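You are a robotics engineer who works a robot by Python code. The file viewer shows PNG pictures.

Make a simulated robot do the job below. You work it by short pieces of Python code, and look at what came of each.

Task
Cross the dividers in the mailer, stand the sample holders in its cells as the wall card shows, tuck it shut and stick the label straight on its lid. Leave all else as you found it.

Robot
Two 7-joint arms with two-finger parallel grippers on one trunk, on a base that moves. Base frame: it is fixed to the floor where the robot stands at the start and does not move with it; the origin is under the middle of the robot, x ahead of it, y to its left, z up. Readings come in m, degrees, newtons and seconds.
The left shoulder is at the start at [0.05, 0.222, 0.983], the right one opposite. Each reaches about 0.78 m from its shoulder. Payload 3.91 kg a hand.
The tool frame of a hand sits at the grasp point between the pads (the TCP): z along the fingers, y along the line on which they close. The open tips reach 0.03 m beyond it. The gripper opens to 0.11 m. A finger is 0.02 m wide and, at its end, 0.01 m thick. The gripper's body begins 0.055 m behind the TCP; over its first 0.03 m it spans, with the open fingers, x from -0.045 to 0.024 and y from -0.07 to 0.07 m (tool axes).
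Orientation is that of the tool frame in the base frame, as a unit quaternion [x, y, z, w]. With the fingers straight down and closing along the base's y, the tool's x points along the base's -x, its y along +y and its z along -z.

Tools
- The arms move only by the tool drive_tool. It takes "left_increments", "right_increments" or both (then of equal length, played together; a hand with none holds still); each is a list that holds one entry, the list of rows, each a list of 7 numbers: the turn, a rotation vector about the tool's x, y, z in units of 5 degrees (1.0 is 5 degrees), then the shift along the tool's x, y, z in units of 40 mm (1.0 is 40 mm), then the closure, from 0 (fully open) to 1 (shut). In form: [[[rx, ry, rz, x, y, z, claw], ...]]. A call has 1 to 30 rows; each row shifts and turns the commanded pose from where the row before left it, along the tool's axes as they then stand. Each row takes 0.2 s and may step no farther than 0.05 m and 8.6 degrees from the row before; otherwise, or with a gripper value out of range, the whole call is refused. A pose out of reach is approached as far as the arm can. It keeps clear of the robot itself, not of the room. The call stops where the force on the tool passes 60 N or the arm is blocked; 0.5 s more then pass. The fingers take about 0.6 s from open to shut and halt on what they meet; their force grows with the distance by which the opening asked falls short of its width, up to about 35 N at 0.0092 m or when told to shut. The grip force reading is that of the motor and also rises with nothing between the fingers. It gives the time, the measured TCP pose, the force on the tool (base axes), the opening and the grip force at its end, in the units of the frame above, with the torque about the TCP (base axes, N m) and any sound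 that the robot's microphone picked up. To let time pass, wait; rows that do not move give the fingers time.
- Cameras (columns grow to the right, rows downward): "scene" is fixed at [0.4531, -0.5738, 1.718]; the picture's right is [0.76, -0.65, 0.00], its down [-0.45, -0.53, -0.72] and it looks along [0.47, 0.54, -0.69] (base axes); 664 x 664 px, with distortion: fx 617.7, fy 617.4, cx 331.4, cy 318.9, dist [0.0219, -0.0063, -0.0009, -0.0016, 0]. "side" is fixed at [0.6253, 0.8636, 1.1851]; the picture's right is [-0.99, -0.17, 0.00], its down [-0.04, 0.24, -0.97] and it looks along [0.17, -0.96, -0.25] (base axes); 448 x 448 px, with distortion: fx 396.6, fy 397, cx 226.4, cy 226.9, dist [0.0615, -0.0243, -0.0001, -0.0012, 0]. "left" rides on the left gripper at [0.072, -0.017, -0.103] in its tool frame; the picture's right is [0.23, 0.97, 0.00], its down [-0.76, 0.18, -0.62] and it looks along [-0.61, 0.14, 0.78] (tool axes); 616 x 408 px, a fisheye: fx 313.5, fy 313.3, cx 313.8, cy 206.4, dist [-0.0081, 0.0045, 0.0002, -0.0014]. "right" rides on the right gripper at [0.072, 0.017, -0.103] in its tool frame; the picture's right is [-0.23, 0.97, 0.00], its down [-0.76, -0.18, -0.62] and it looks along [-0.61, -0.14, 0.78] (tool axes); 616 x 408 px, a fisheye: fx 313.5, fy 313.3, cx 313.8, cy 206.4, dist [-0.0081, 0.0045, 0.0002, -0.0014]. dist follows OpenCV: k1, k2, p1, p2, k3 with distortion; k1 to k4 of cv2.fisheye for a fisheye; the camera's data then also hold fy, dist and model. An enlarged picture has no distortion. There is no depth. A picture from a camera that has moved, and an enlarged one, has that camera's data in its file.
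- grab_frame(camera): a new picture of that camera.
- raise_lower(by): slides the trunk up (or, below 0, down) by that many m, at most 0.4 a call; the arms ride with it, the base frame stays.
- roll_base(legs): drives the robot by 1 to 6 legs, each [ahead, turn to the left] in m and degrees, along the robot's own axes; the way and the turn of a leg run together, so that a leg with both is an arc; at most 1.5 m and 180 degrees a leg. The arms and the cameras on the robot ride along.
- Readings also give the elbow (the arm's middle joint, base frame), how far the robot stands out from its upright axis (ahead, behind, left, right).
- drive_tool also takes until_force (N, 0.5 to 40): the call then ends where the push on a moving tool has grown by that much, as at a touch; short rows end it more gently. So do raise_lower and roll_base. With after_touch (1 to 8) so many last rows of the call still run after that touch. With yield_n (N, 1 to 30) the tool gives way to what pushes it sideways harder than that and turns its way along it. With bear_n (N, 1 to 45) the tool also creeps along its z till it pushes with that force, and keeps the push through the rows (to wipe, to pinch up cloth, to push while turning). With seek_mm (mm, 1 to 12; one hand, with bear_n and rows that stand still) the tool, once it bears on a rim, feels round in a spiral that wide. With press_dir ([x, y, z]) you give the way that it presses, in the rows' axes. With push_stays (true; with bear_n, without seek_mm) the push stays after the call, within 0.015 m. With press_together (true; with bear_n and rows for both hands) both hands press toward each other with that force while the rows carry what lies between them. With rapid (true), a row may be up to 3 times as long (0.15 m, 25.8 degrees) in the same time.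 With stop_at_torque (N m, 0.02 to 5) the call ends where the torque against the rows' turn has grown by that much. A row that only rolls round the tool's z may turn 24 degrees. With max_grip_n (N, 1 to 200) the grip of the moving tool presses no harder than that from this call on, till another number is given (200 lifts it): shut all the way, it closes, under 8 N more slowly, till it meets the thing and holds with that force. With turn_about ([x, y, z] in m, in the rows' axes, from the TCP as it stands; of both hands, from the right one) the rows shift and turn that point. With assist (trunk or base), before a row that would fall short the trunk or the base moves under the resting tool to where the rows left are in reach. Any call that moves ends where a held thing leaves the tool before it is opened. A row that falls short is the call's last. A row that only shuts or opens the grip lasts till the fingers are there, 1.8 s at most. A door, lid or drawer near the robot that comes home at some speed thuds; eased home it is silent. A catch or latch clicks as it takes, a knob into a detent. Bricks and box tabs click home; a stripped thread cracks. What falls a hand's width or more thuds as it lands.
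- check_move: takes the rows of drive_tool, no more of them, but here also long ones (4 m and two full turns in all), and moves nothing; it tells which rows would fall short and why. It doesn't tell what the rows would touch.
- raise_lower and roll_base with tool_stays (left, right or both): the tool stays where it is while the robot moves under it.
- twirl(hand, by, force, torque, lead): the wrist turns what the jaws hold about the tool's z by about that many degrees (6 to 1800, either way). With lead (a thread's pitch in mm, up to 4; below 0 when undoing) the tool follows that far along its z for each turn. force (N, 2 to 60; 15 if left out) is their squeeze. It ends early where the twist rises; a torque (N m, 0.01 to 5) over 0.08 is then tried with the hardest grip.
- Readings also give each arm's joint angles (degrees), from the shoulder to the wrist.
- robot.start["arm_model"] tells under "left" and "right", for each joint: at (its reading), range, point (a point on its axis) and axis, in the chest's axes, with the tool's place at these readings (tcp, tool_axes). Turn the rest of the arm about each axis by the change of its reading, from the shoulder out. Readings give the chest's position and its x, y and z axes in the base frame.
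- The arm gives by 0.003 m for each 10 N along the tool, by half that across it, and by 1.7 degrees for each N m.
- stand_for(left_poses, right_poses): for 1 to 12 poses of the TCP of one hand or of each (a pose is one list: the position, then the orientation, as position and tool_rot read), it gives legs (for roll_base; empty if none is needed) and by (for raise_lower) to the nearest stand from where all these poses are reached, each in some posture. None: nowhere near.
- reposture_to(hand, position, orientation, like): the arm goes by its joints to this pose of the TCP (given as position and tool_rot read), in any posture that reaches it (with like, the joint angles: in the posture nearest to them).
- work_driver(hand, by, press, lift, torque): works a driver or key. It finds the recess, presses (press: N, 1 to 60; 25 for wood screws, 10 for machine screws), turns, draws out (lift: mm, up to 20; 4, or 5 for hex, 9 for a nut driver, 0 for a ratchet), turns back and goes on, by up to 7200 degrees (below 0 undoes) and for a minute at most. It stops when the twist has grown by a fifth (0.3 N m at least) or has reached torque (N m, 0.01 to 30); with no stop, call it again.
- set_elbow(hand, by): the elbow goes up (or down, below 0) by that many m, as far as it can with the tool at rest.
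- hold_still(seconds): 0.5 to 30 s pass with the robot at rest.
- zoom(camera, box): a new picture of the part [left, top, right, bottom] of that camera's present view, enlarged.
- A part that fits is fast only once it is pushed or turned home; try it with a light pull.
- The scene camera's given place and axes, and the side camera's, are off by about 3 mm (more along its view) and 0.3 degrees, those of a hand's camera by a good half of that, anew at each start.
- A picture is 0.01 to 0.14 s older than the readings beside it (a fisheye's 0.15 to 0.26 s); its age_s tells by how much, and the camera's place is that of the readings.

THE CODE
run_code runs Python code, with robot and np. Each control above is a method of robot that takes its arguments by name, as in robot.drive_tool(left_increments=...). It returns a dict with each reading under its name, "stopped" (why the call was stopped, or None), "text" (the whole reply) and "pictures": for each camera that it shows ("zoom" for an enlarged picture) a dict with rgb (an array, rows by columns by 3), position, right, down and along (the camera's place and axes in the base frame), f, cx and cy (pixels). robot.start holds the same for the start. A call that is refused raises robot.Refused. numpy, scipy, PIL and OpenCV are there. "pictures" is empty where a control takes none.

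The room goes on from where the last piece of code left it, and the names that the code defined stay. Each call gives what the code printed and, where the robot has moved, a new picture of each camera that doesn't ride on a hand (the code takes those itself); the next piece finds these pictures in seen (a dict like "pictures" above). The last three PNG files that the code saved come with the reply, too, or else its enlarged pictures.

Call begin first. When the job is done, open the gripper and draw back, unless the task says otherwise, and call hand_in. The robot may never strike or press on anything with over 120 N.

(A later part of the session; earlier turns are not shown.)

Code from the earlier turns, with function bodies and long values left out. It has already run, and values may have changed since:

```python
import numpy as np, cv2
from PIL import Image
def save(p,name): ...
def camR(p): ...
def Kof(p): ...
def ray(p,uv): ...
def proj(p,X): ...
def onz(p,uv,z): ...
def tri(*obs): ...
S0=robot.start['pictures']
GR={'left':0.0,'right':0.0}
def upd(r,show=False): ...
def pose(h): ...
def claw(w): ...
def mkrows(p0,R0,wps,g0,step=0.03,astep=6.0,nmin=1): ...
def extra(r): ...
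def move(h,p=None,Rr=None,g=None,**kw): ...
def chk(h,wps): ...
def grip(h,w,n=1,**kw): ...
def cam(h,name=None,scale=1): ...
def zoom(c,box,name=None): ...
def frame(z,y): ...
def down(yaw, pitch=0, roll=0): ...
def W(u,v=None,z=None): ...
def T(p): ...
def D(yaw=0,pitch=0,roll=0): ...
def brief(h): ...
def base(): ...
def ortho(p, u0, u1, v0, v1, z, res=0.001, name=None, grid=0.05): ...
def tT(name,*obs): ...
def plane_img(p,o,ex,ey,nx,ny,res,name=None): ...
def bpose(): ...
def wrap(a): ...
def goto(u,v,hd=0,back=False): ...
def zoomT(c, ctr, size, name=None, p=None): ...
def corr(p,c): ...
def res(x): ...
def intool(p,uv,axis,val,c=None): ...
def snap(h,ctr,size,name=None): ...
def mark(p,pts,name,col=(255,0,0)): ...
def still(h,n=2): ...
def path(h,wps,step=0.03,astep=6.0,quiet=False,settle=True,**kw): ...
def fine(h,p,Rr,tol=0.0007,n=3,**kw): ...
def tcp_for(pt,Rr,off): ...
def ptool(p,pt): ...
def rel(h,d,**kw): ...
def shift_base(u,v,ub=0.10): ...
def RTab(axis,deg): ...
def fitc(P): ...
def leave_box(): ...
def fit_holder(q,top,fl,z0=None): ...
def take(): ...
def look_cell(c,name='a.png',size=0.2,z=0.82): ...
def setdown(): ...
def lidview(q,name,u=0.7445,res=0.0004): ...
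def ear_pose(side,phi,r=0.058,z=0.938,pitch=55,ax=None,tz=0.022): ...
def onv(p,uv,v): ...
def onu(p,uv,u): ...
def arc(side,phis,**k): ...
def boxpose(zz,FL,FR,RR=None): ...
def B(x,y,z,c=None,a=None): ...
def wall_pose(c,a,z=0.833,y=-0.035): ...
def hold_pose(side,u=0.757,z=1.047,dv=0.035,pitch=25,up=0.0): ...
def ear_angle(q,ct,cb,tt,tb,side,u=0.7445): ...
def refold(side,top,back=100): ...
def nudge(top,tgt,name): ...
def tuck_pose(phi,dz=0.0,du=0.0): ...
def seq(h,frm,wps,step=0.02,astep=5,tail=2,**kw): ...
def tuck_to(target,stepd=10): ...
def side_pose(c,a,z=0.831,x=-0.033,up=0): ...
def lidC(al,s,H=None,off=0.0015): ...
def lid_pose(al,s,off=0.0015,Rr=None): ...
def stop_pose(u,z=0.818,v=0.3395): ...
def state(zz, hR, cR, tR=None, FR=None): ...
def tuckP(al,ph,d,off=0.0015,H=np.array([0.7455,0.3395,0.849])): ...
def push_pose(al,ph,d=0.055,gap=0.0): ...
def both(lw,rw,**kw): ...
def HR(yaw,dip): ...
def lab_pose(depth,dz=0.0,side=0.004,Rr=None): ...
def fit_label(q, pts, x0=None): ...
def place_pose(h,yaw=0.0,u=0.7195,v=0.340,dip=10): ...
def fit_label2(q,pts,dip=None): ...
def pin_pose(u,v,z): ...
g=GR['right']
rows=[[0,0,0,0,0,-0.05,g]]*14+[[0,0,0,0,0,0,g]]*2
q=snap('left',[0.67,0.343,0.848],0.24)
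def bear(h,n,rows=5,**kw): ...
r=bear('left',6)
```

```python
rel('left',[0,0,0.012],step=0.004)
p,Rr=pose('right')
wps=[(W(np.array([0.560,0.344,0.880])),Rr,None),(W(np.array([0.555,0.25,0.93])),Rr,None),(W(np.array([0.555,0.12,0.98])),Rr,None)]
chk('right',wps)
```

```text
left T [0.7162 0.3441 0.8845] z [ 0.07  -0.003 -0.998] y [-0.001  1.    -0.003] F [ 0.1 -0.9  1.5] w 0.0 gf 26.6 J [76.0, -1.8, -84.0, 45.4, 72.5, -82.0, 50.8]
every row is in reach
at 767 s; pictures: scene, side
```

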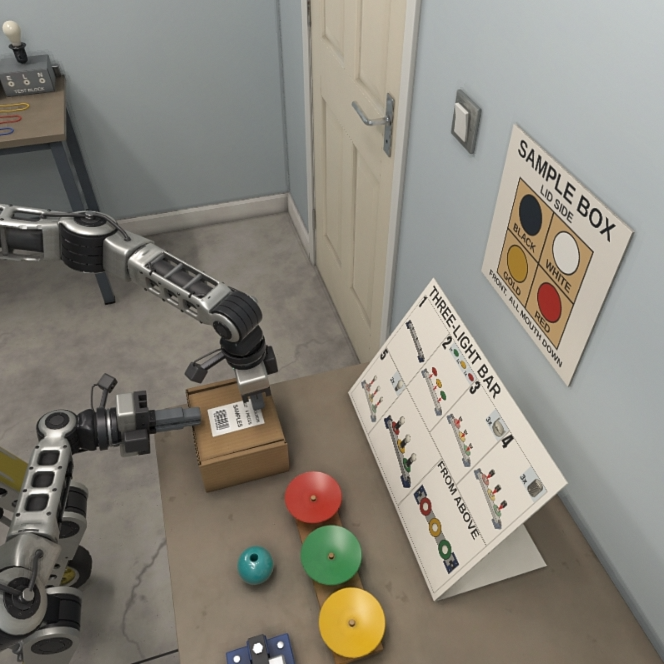

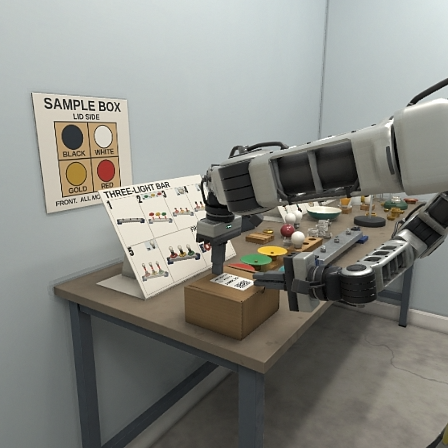

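```python
path('right',wps,step=0.02)
RP=D(0,0)
def press(u,v,n,z0=0.853,Rr=None):
    Rr=RP if Rr is None else Rr
    move('left',tcp_for([u,v,z0+0.003],Rr,[0,0,0.03]),Rr,step=0.01,quiet=True)
    rel('left',[0,0,-0.022],step=0.002,until_force=2.0,quiet=True)
    z1=pose('left')[0][2]
    r=bear('left',n,6)
    print('   touch z %.4f  pressed z %.4f'%(z1,pose('left')[0][2]), r.get('left_mean force'))
    rel('left',[0,0,0.014],step=0.005,quiet=True)
press(0.677,0.345,6)
zoom('side',[180,245,290,335],'b.png')
zoom('scene',[175,362,295,482],'a.png')
```

```text
right T [0.554  0.1203 0.9839] z [ 0.986  0.009 -0.168] y [0.168 0.001 0.986] F [-0.1 -0.1 -1. ] w 0.004 gf 0.0 J [36.7, 73.6, -78.2, 139.5, 144.1, 64.1, 10.7]
STOPPED: stopped in row 8 (left hand): the force on the tool changed by as much as was asked; the commanded pose now lies on the row's line, as far along as the tool got
left T [0.6752 0.3446 0.8745] z [ 0.003  0.005 -1.   ] y [0.001 1.    0.005] F [-1.5  1.5  6.7] w 0.0 gf 26.1 J [73.2, 1.9, -83.5, 55.7, 72.6, -85.6, 56.8]
   touch z 0.8748  pressed z 0.8745 [-0.54, 1.08, 5.68]
at 776 s; pictures: scene, side, b.png, a.png
```

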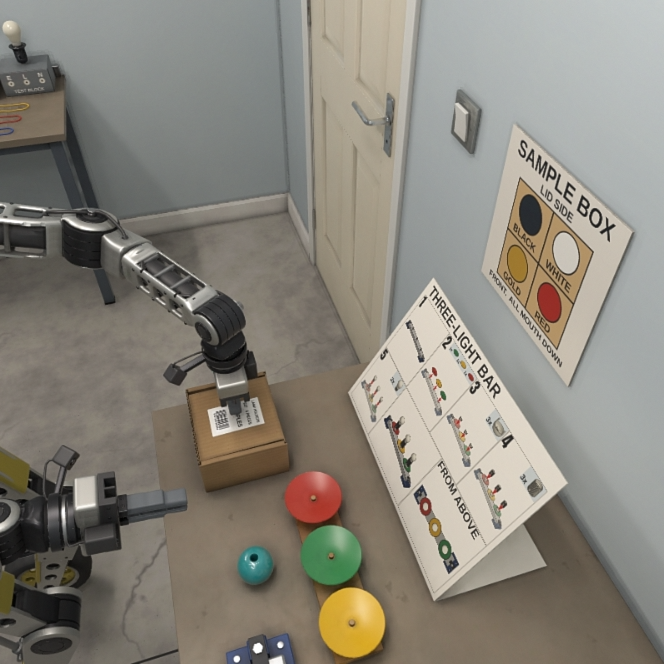

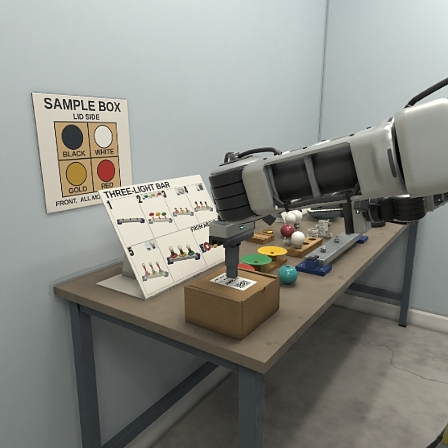

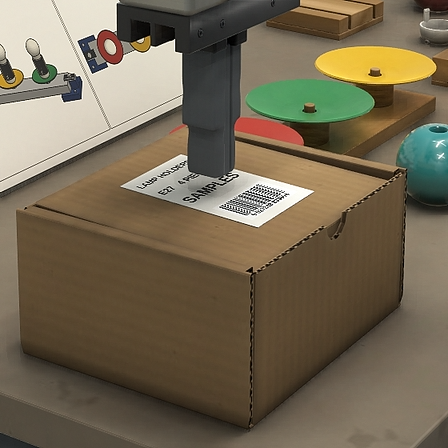

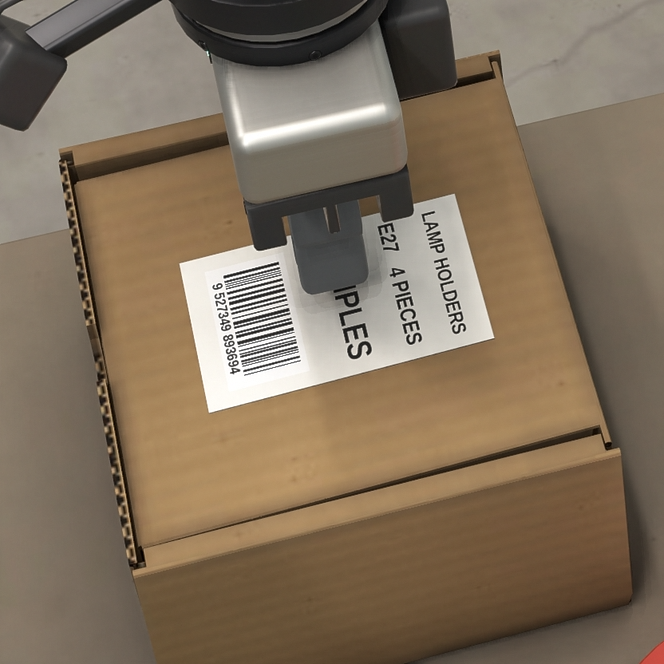

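```python
for (u,v) in [(0.645,0.345),(0.644,0.365),(0.644,0.326),(0.677,0.326),(0.711,0.326),(0.711,0.365),(0.677,0.365)]:
    press(u,v,8)
zoom('side',[180,245,290,335],'b.png')
zoom('scene',[175,362,295,482],'a.png')
```

```text
STOPPED: stopped in row 9 (left hand): the force on the tool changed by as much as was asked; the commanded pose now lies on the row's line, as far along as the tool got
left T [0.6434 0.3452 0.8733] z [ 0.002 -0.002 -1.   ] y [ 0.001  1.    -0.002] F [-1.5  2.1  7.6] w 0.0 gf 27.2 J [71.2, 6.2, -83.1, 67.6, 70.9, -87.1, 64.1]
   touch z 0.8736  pressed z 0.8733 [-0.92, 1.37, 7.3]
STOPPED: stopped in row 8 (left hand): the force on the tool changed by as much as was asked; the commanded pose now lies on the row's line, as far along as the tool got
left T [0.644  0.3659 0.8737] z [ 0.005  0.005 -1.   ] y [-0.001  1.     0.005] F [-1.8  1.4  8.1] w 0.0 gf 26.1 J [70.6, 9.9, -82.4, 71.4, 70.2, -87.9, 64.0]
   touch z 0.8742  pressed z 0.8737 [-0.95, 1.89, 7.25]
STOPPED: stopped in row 8 (left hand): the force on the tool changed by as much as was asked; the commanded pose now lies on the row's line, as far along as the tool got
left T [0.6446 0.3261 0.8742] z [ 0.001 -0.006 -1.   ] y [ 0.001  1.    -0.006] F [-2.1  1.1  6.8] w 0.0 gf 26.4 J [70.5, 2.4, -81.6, 63.7, 69.3, -87.7, 63.6]
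   touch z 0.8746  pressed z 0.8742 [-0.84, 1.65, 6.71]
STOPPED: stopped in row 7 (left hand): the force on the tool changed by as much as was asked; the commanded pose now lies on the row's line, as far along as the tool got
left T [0.6778 0.3248 0.8746] z [ 0.002 -0.002 -1.   ] y [-0.001  1.    -0.002] F [-1.6  2.4  7.8] w 0.0 gf 27.0 J [71.8, -2.3, -80.0, 50.9, 69.3, -86.5, 55.6]
   touch z 0.8749  pressed z 0.8746 [-0.37, 1.58, 7.4]
STOPPED: stopped in row 7 (left hand): the force on the tool changed by as much as was asked; the commanded pose now lies on the row's line, as far along as the tool got
left T [0.7118 0.3265 0.8741] z [ 0.001  0.006 -1.   ] y [0.001 1.    0.006] F [-2.2  2.   7.6] w 0.0 gf 26.6 J [74.2, -10.6, -78.1, 30.3, 69.2, -84.1, 43.8]
   touch z 0.8746  pressed z 0.8741 [-1.2, 1.79, 6.79]
STOPPED: stopped in row 7 (left hand): the force on the tool changed by as much as was asked; the commanded pose now lies on the row's line, as far along as the tool got
left T [0.7116 0.3651 0.8745] z [ 0.003 -0.003 -1.   ] y [ 0.001  1.    -0.003] F [-1.6  1.5  8.6] w 0.0 gf 26.6 J [72.1, 0.0, -76.7, 45.3, 68.1, -86.3, 47.2]
   touch z 0.8750  pressed z 0.8745 [-0.73, 1.75, 7.24]
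STOPPED: stopped in row 8 (left hand): the force on the tool changed by as much as was asked; the commanded pose now lies on the row's line, as far along as the tool got
left T [0.6781 0.3651 0.8747] z [ 0.003 -0.005 -1.   ] y [-0.001  1.    -0.005] F [-2.8  2.5  7.3] w 0.0 gf 26.9 J [69.2, 5.8, -76.3, 60.2, 66.5, -89.0, 55.4]
   touch z 0.8751  pressed z 0.8747 [-1.03, 1.74, 7.29]
at 815 s; pictures: scene, side, b.png, a.png
```

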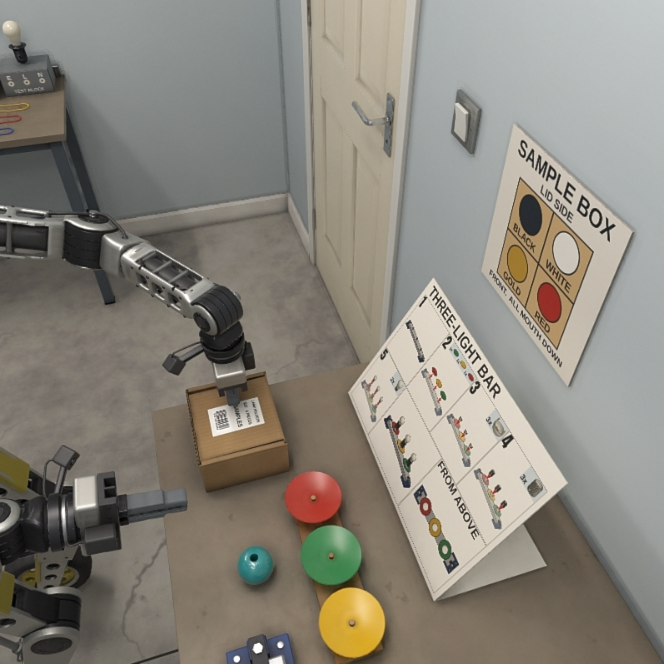

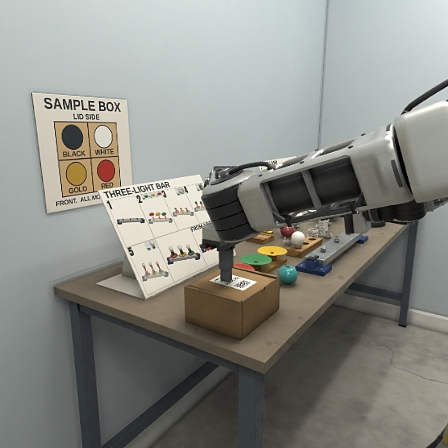

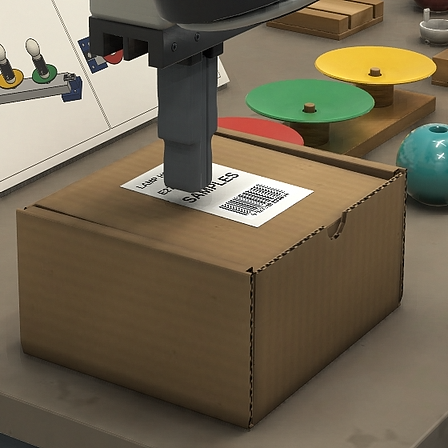

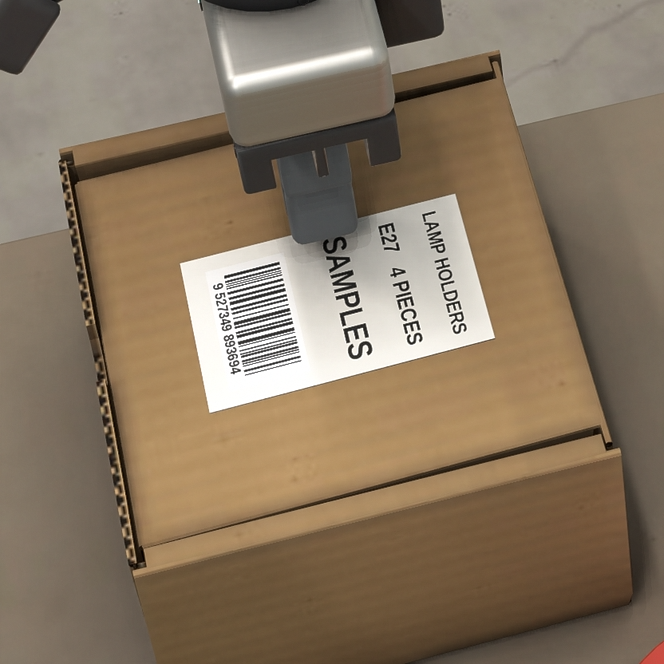

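```python
press(0.678,0.345,12)
A=zoom('scene',[175,362,295,482])
rel('left',[0,0,-0.02],step=0.002,until_force=1.5,quiet=True)
bear('left',2.5,3)
g=GR['left']
# tool x = -u : rub 6 mm toward +u (hinge side)
rows=[[0,0,0,-0.025,0,0,g]]*7+[[0,0,0,0,0,0,g]]*2
r=upd(robot.drive_tool(left_increments=[rows],bear_n=2.5)); print(extra(r)); brief('left'); print(r.get('left_mean force'))
rel('left',[0,0,0.014],step=0.005)
B=zoom('scene',[175,362,295,482],'a.png')
d=np.abs(A['rgb'].astype(int)-B['rgb'].astype(int)).sum(2)
Image.fromarray(np.clip(d*2,0,255).astype(np.uint8)).save('b.png')
```

```text
STOPPED: stopped in row 7 (left hand): the force on the tool changed by as much as was asked; the commanded pose now lies on the row's line, as far along as the tool got
left T [0.6778 0.3446 0.8741] z [ 0.007  0.006 -1.   ] y [0.001 1.    0.006] F [-2.9  2.4 12.1] w 0.0 gf 27.0 J [69.6, 1.1, -76.1, 55.3, 65.3, -88.9, 55.2]
   touch z 0.8745  pressed z 0.8741 [-1.17, 2.64, 10.71]
STOPPED: stopped in row 6 (left hand): the force on the tool changed by as much as was asked; the commanded pose now lies on the row's line, as far along as the tool got
left T [0.6767 0.346  0.8752] z [ 0.003  0.005 -1.   ] y [0.001 1.    0.005] F [-0.6  0.9  4.5] w 0.0 gf 27.3 J [69.4, 1.2, -75.7, 55.5, 65.1, -89.2, 55.2]

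left T [0.6851 0.3439 0.8746] z [ 0.001  0.006 -1.   ] y [0.001 1.    0.006] F [-1.8  0.4  2.5] w 0.0 gf 26.6 J [69.9, 0.1, -75.5, 52.4, 65.2, -88.9, 53.4]
[-1.9, 1.25, 2.94]
left T [0.6854 0.345  0.8885] z [ 0.001  0.006 -1.   ] y [0.001 1.    0.006] F [-0.6 -0.3 -0.3] w 0.0 gf 26.5 J [70.9, 0.5, -74.7, 53.9, 65.6, -90.5, 54.1]
at 826 s; pictures: scene, side, a.png, b.png
```

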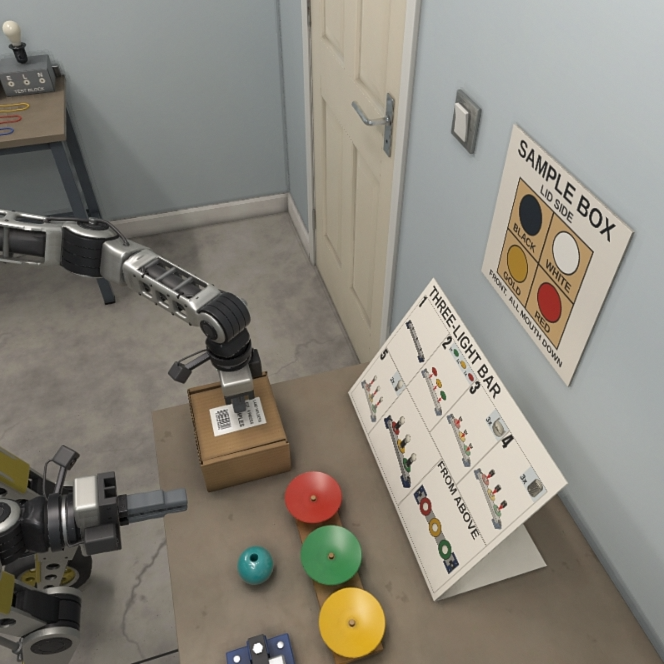

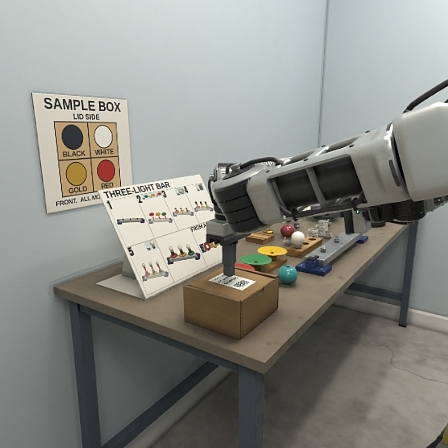

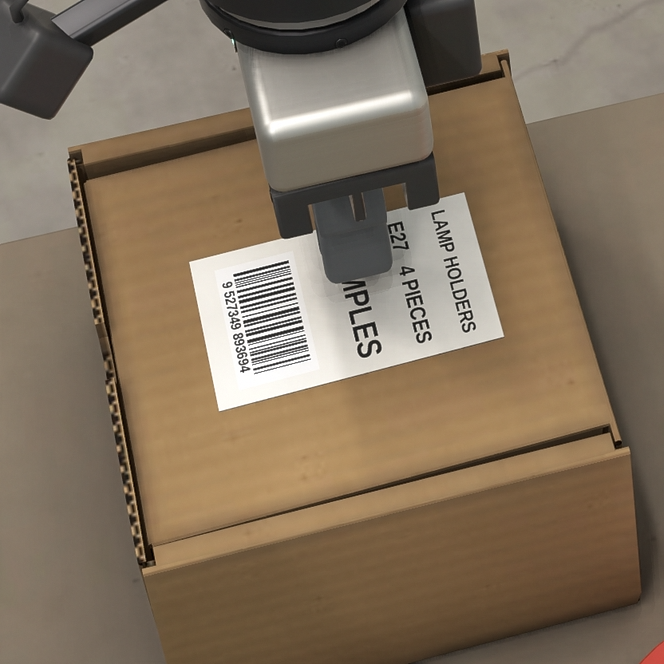

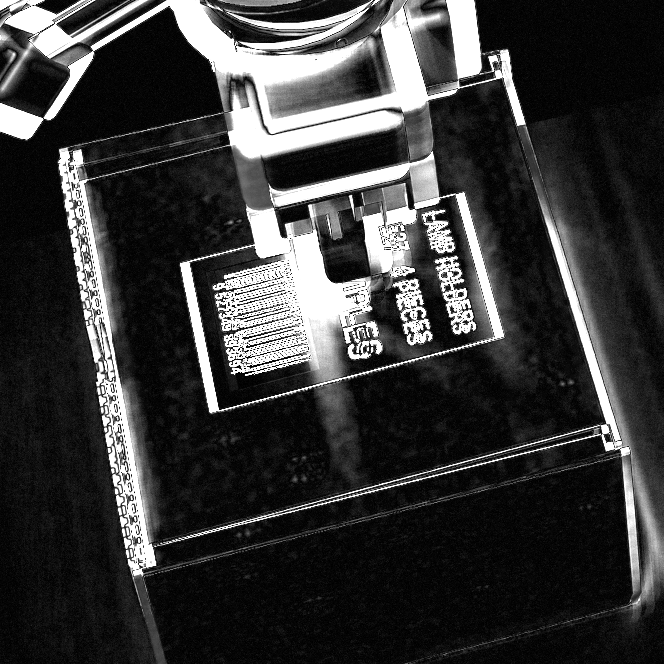

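```python
wps=[(W(np.array([0.675,0.345,0.95])),D(0,0),None),(W(np.array([0.62,0.345,0.99])),D(0,20),None)]
chk('left',wps)
path('left',wps,step=0.02)
q=snap('left',[0.678,0.343,0.845],0.26,'a.png')
im=ortho(q,0.59,0.765,0.245,0.44,0.845,0.0003,'b.png',0.01)
```

```text
every row is in reach
left T [0.6168 0.3445 0.9915] z [ 0.343 -0.001 -0.939] y [ 0.001  1.    -0.001] F [ 0.2 -0.1 -0.3] w 0.0 gf 27.0 J [75.9, 11.6, -75.2, 96.5, 56.9, -100.5, 80.8]
at 828 s; pictures: scene, side, a.png, b.png
```

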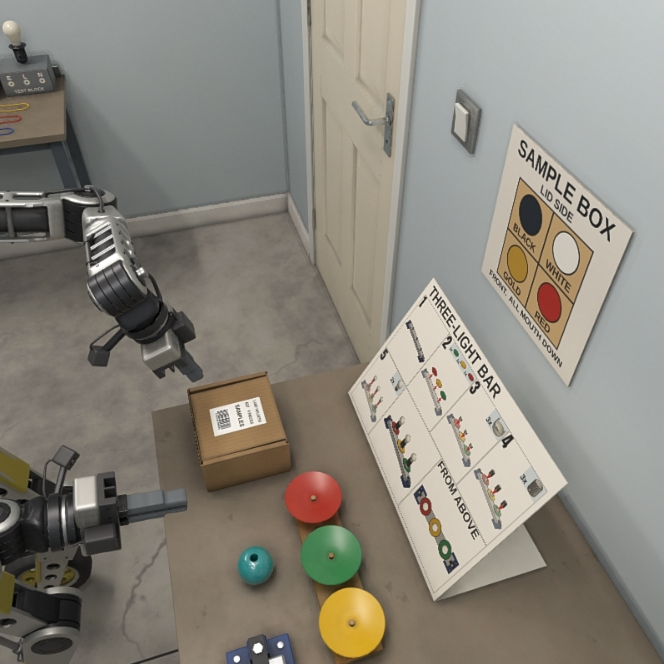

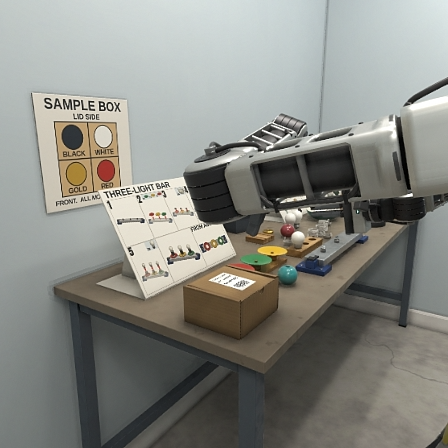

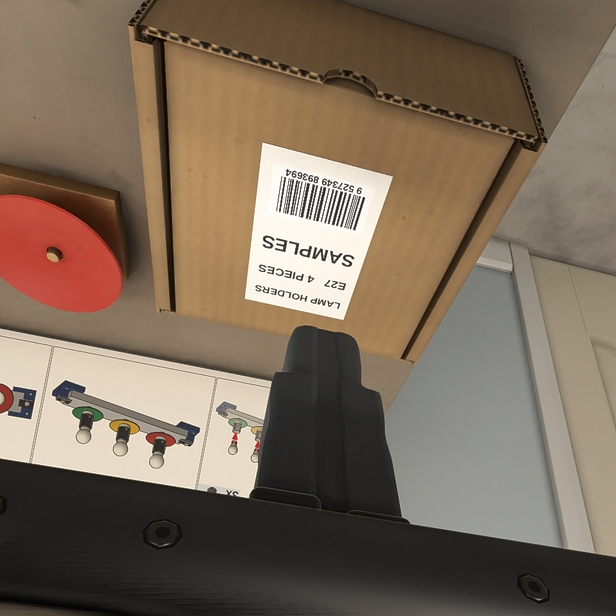

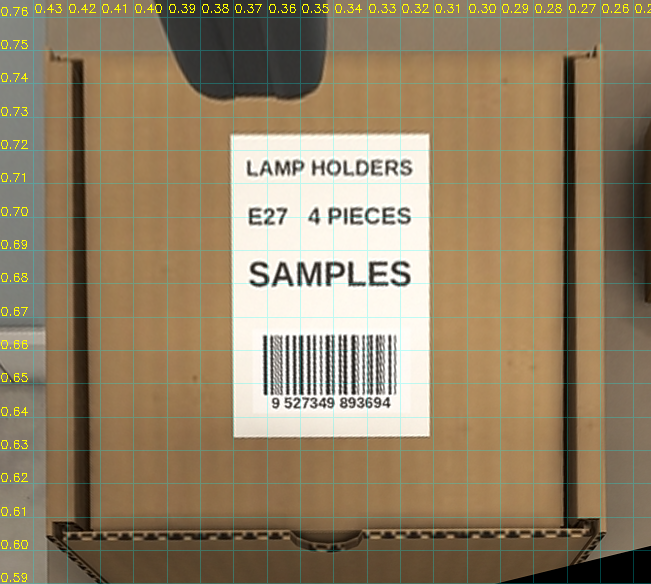

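```python
wps=[(W(np.array([0.57,0.45,1.06])),D(0,15),None),(W(np.array([0.50,0.70,1.12])),D(0,10),None)]
chk('left',wps)
path('left',wps,step=0.03)
rel('right',[0,0,0.05])
grip('left',0.11); grip('right',0.11)
print(type(S0), list(S0.keys())[:10])
P0=S0['pictures'] if 'pictures' in S0 else S0
a=robot.grab_frame(camera='scene')['pictures']['scene']['rgb']; b=robot.grab_frame(camera='side')['pictures']['side']['rgb']
Image.fromarray(np.hstack([P0['scene']['rgb'],a]).astype(np.uint8)).save('a.png')
Image.fromarray(np.hstack([P0['side']['rgb'],b]).astype(np.uint8)).resize((1792,896),Image.BICUBIC).save('b.png')
```

```text
every row is in reach
left T [0.5027 0.7011 1.1184] z [ 0.172 -0.006 -0.985] y [ 0.003  1.    -0.006] F [-1.3  0.1 -0.4] w 0.0 gf 26.9 J [91.4, 84.0, -62.6, 126.5, 100.5, -105.9, 46.9]
right T [0.5563 0.1213 1.0178] z [ 0.986  0.007 -0.168] y [0.168 0.003 0.986] F [ 0.5 -0.6  0.9] w 0.004 gf 0.1 J [40.0, 75.9, -74.9, 143.8, 151.8, 64.5, 6.6]
left T [0.5027 0.7009 1.1182] z [ 0.172 -0.004 -0.985] y [ 0.003  1.    -0.004] F [-0.7 -0.6 -0.1] w 0.1095 gf 0.0 J [91.4, 83.9, -62.6, 126.6, 100.4, -105.9, 47.0]
right T [0.5563 0.1214 1.0177] z [ 0.986  0.007 -0.168] y [0.168 0.001 0.986] F [-0.6  0.4 -0.2] w 0.1098 gf 0.2 J [39.9, 75.9, -74.9, 143.8, 151.7, 64.5, 6.6]
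<class 'dict'> ['scene', 'right', 'left', 'side']
at 834 s; pictures: scene, side, a.png, b.png
```

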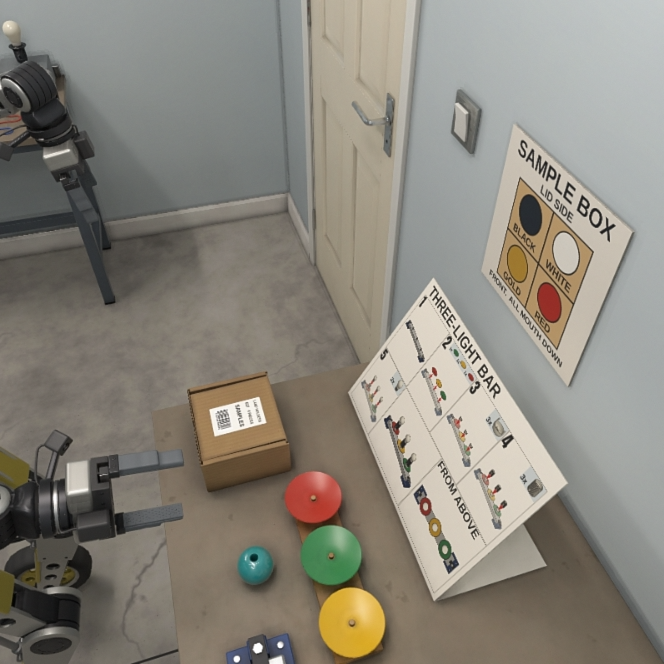

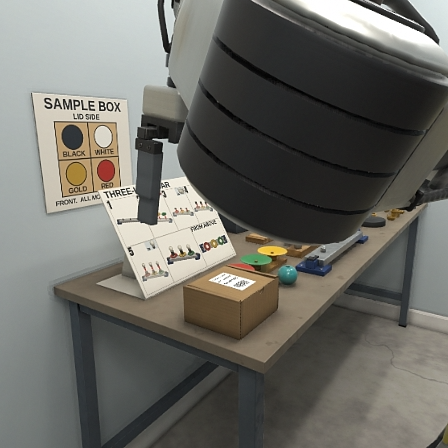

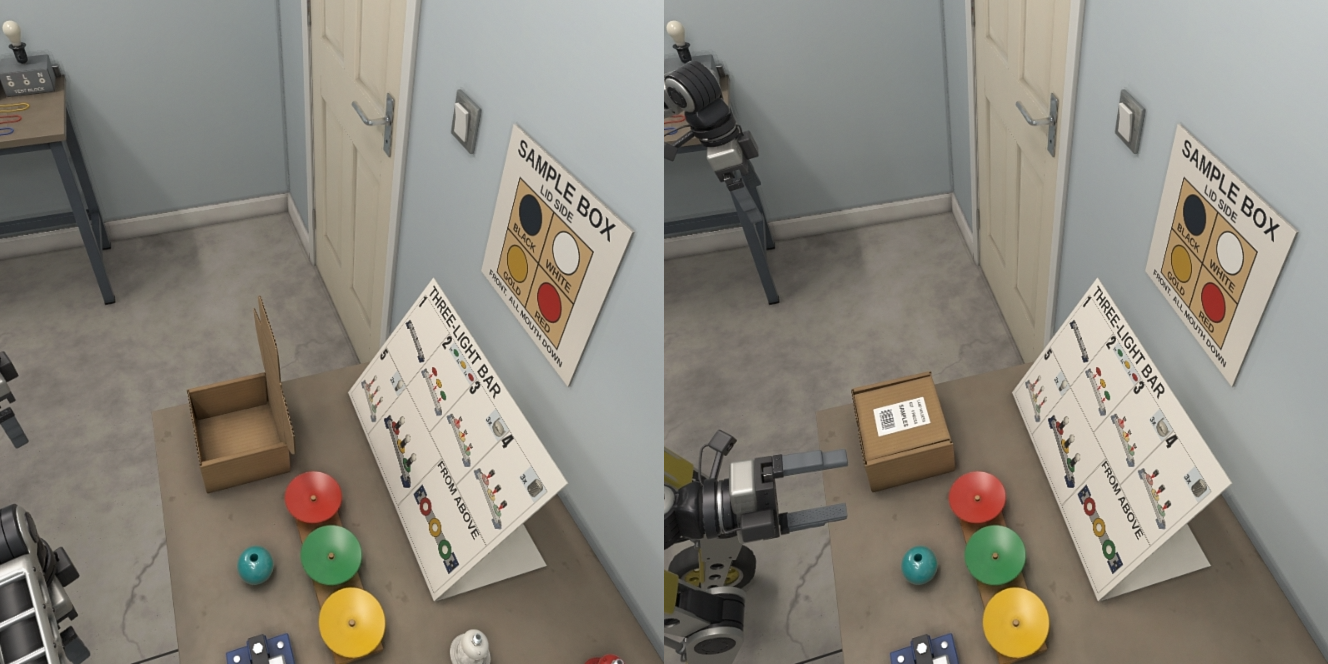

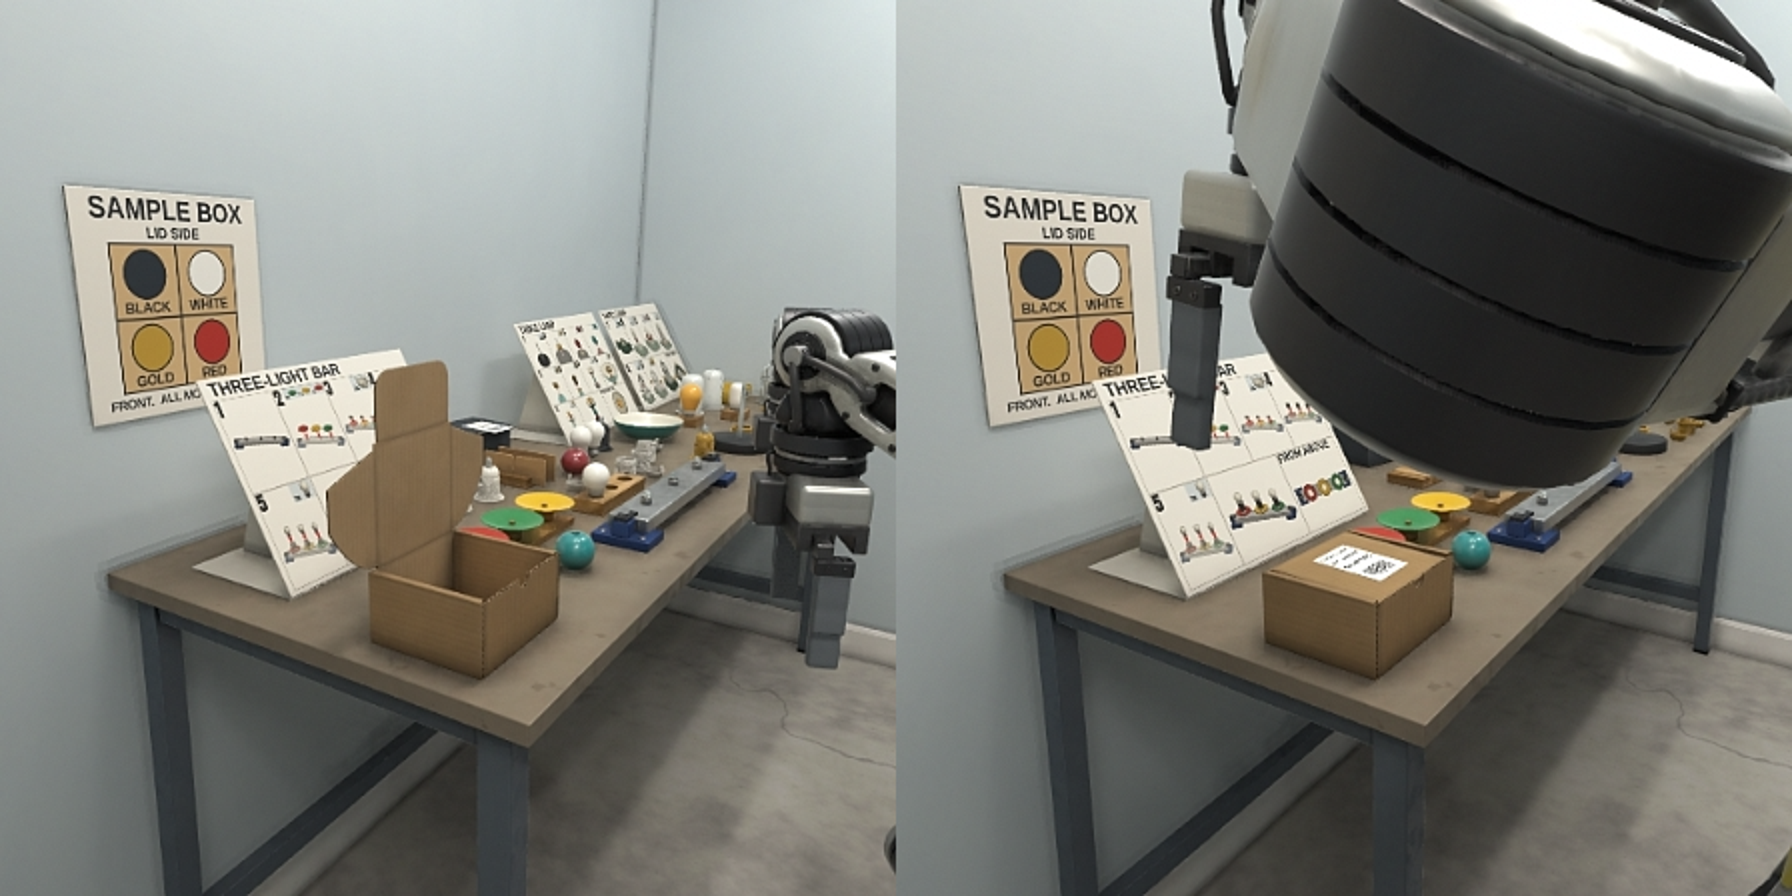

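```python
r=upd(robot.roll_base(legs=[[-0.28,0]])); print(r['stopped'], extra(r))
r=upd(robot.hold_still(seconds=5)); print(extra(r))
b=robot.grab_frame(camera='side')['pictures']['side']['rgb']
c0=P0['side']['rgb'][140:350,170:400]; c1=b[140:350,170:400]
Image.fromarray(np.hstack([c0,c1]).astype(np.uint8)).resize((1840,840),Image.BICUBIC).save('b.png')
zoom('side',[215,175,375,290],'c.png')
zoom('scene',[175,362,300,495],'a.png')
```

```text
None
at 841 s; pictures: scene, side, b.png, c.png, a.png
```

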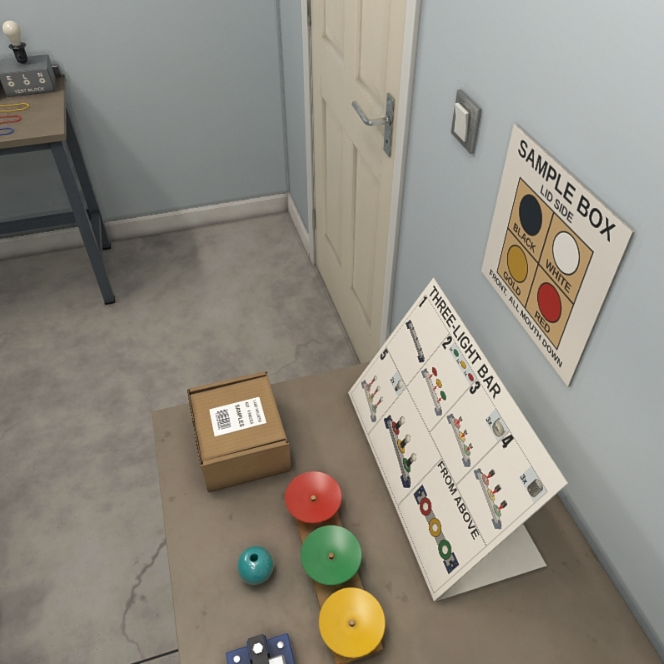

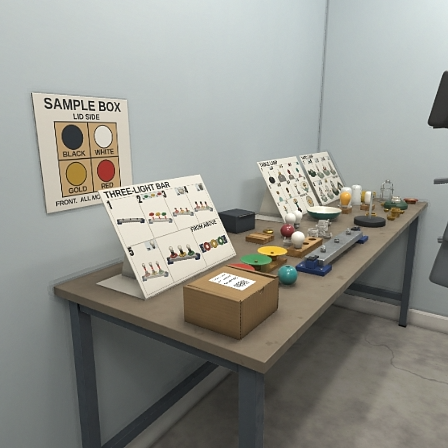

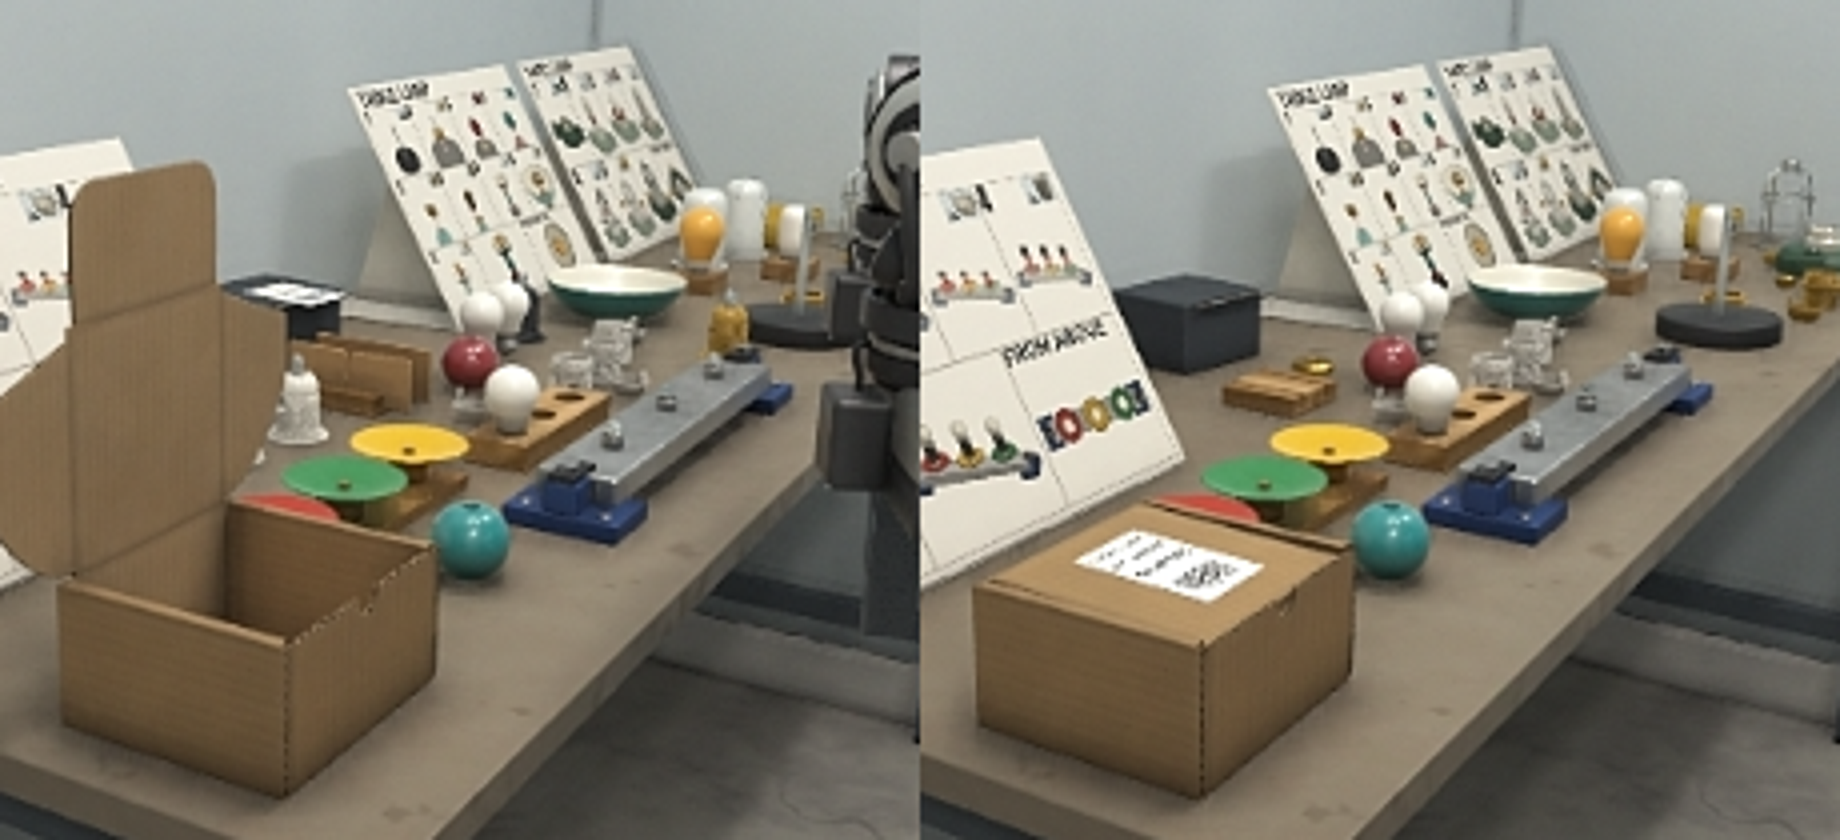

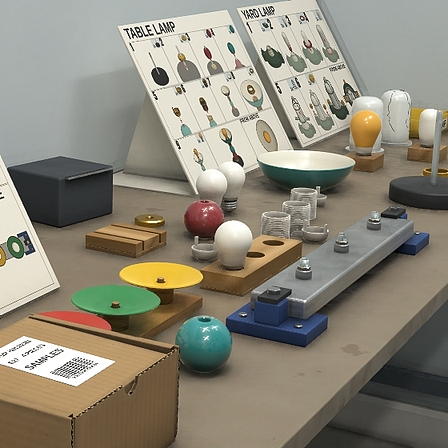

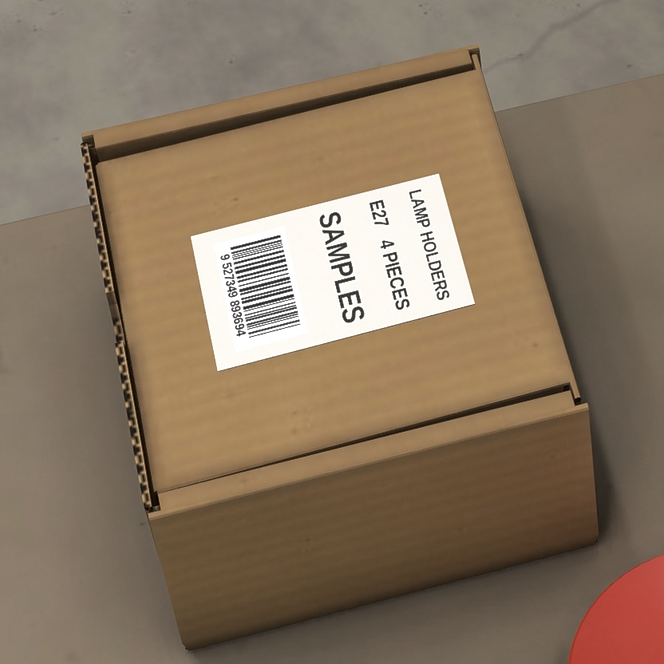

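Request:
hand_in()

```text
Handed in.
```

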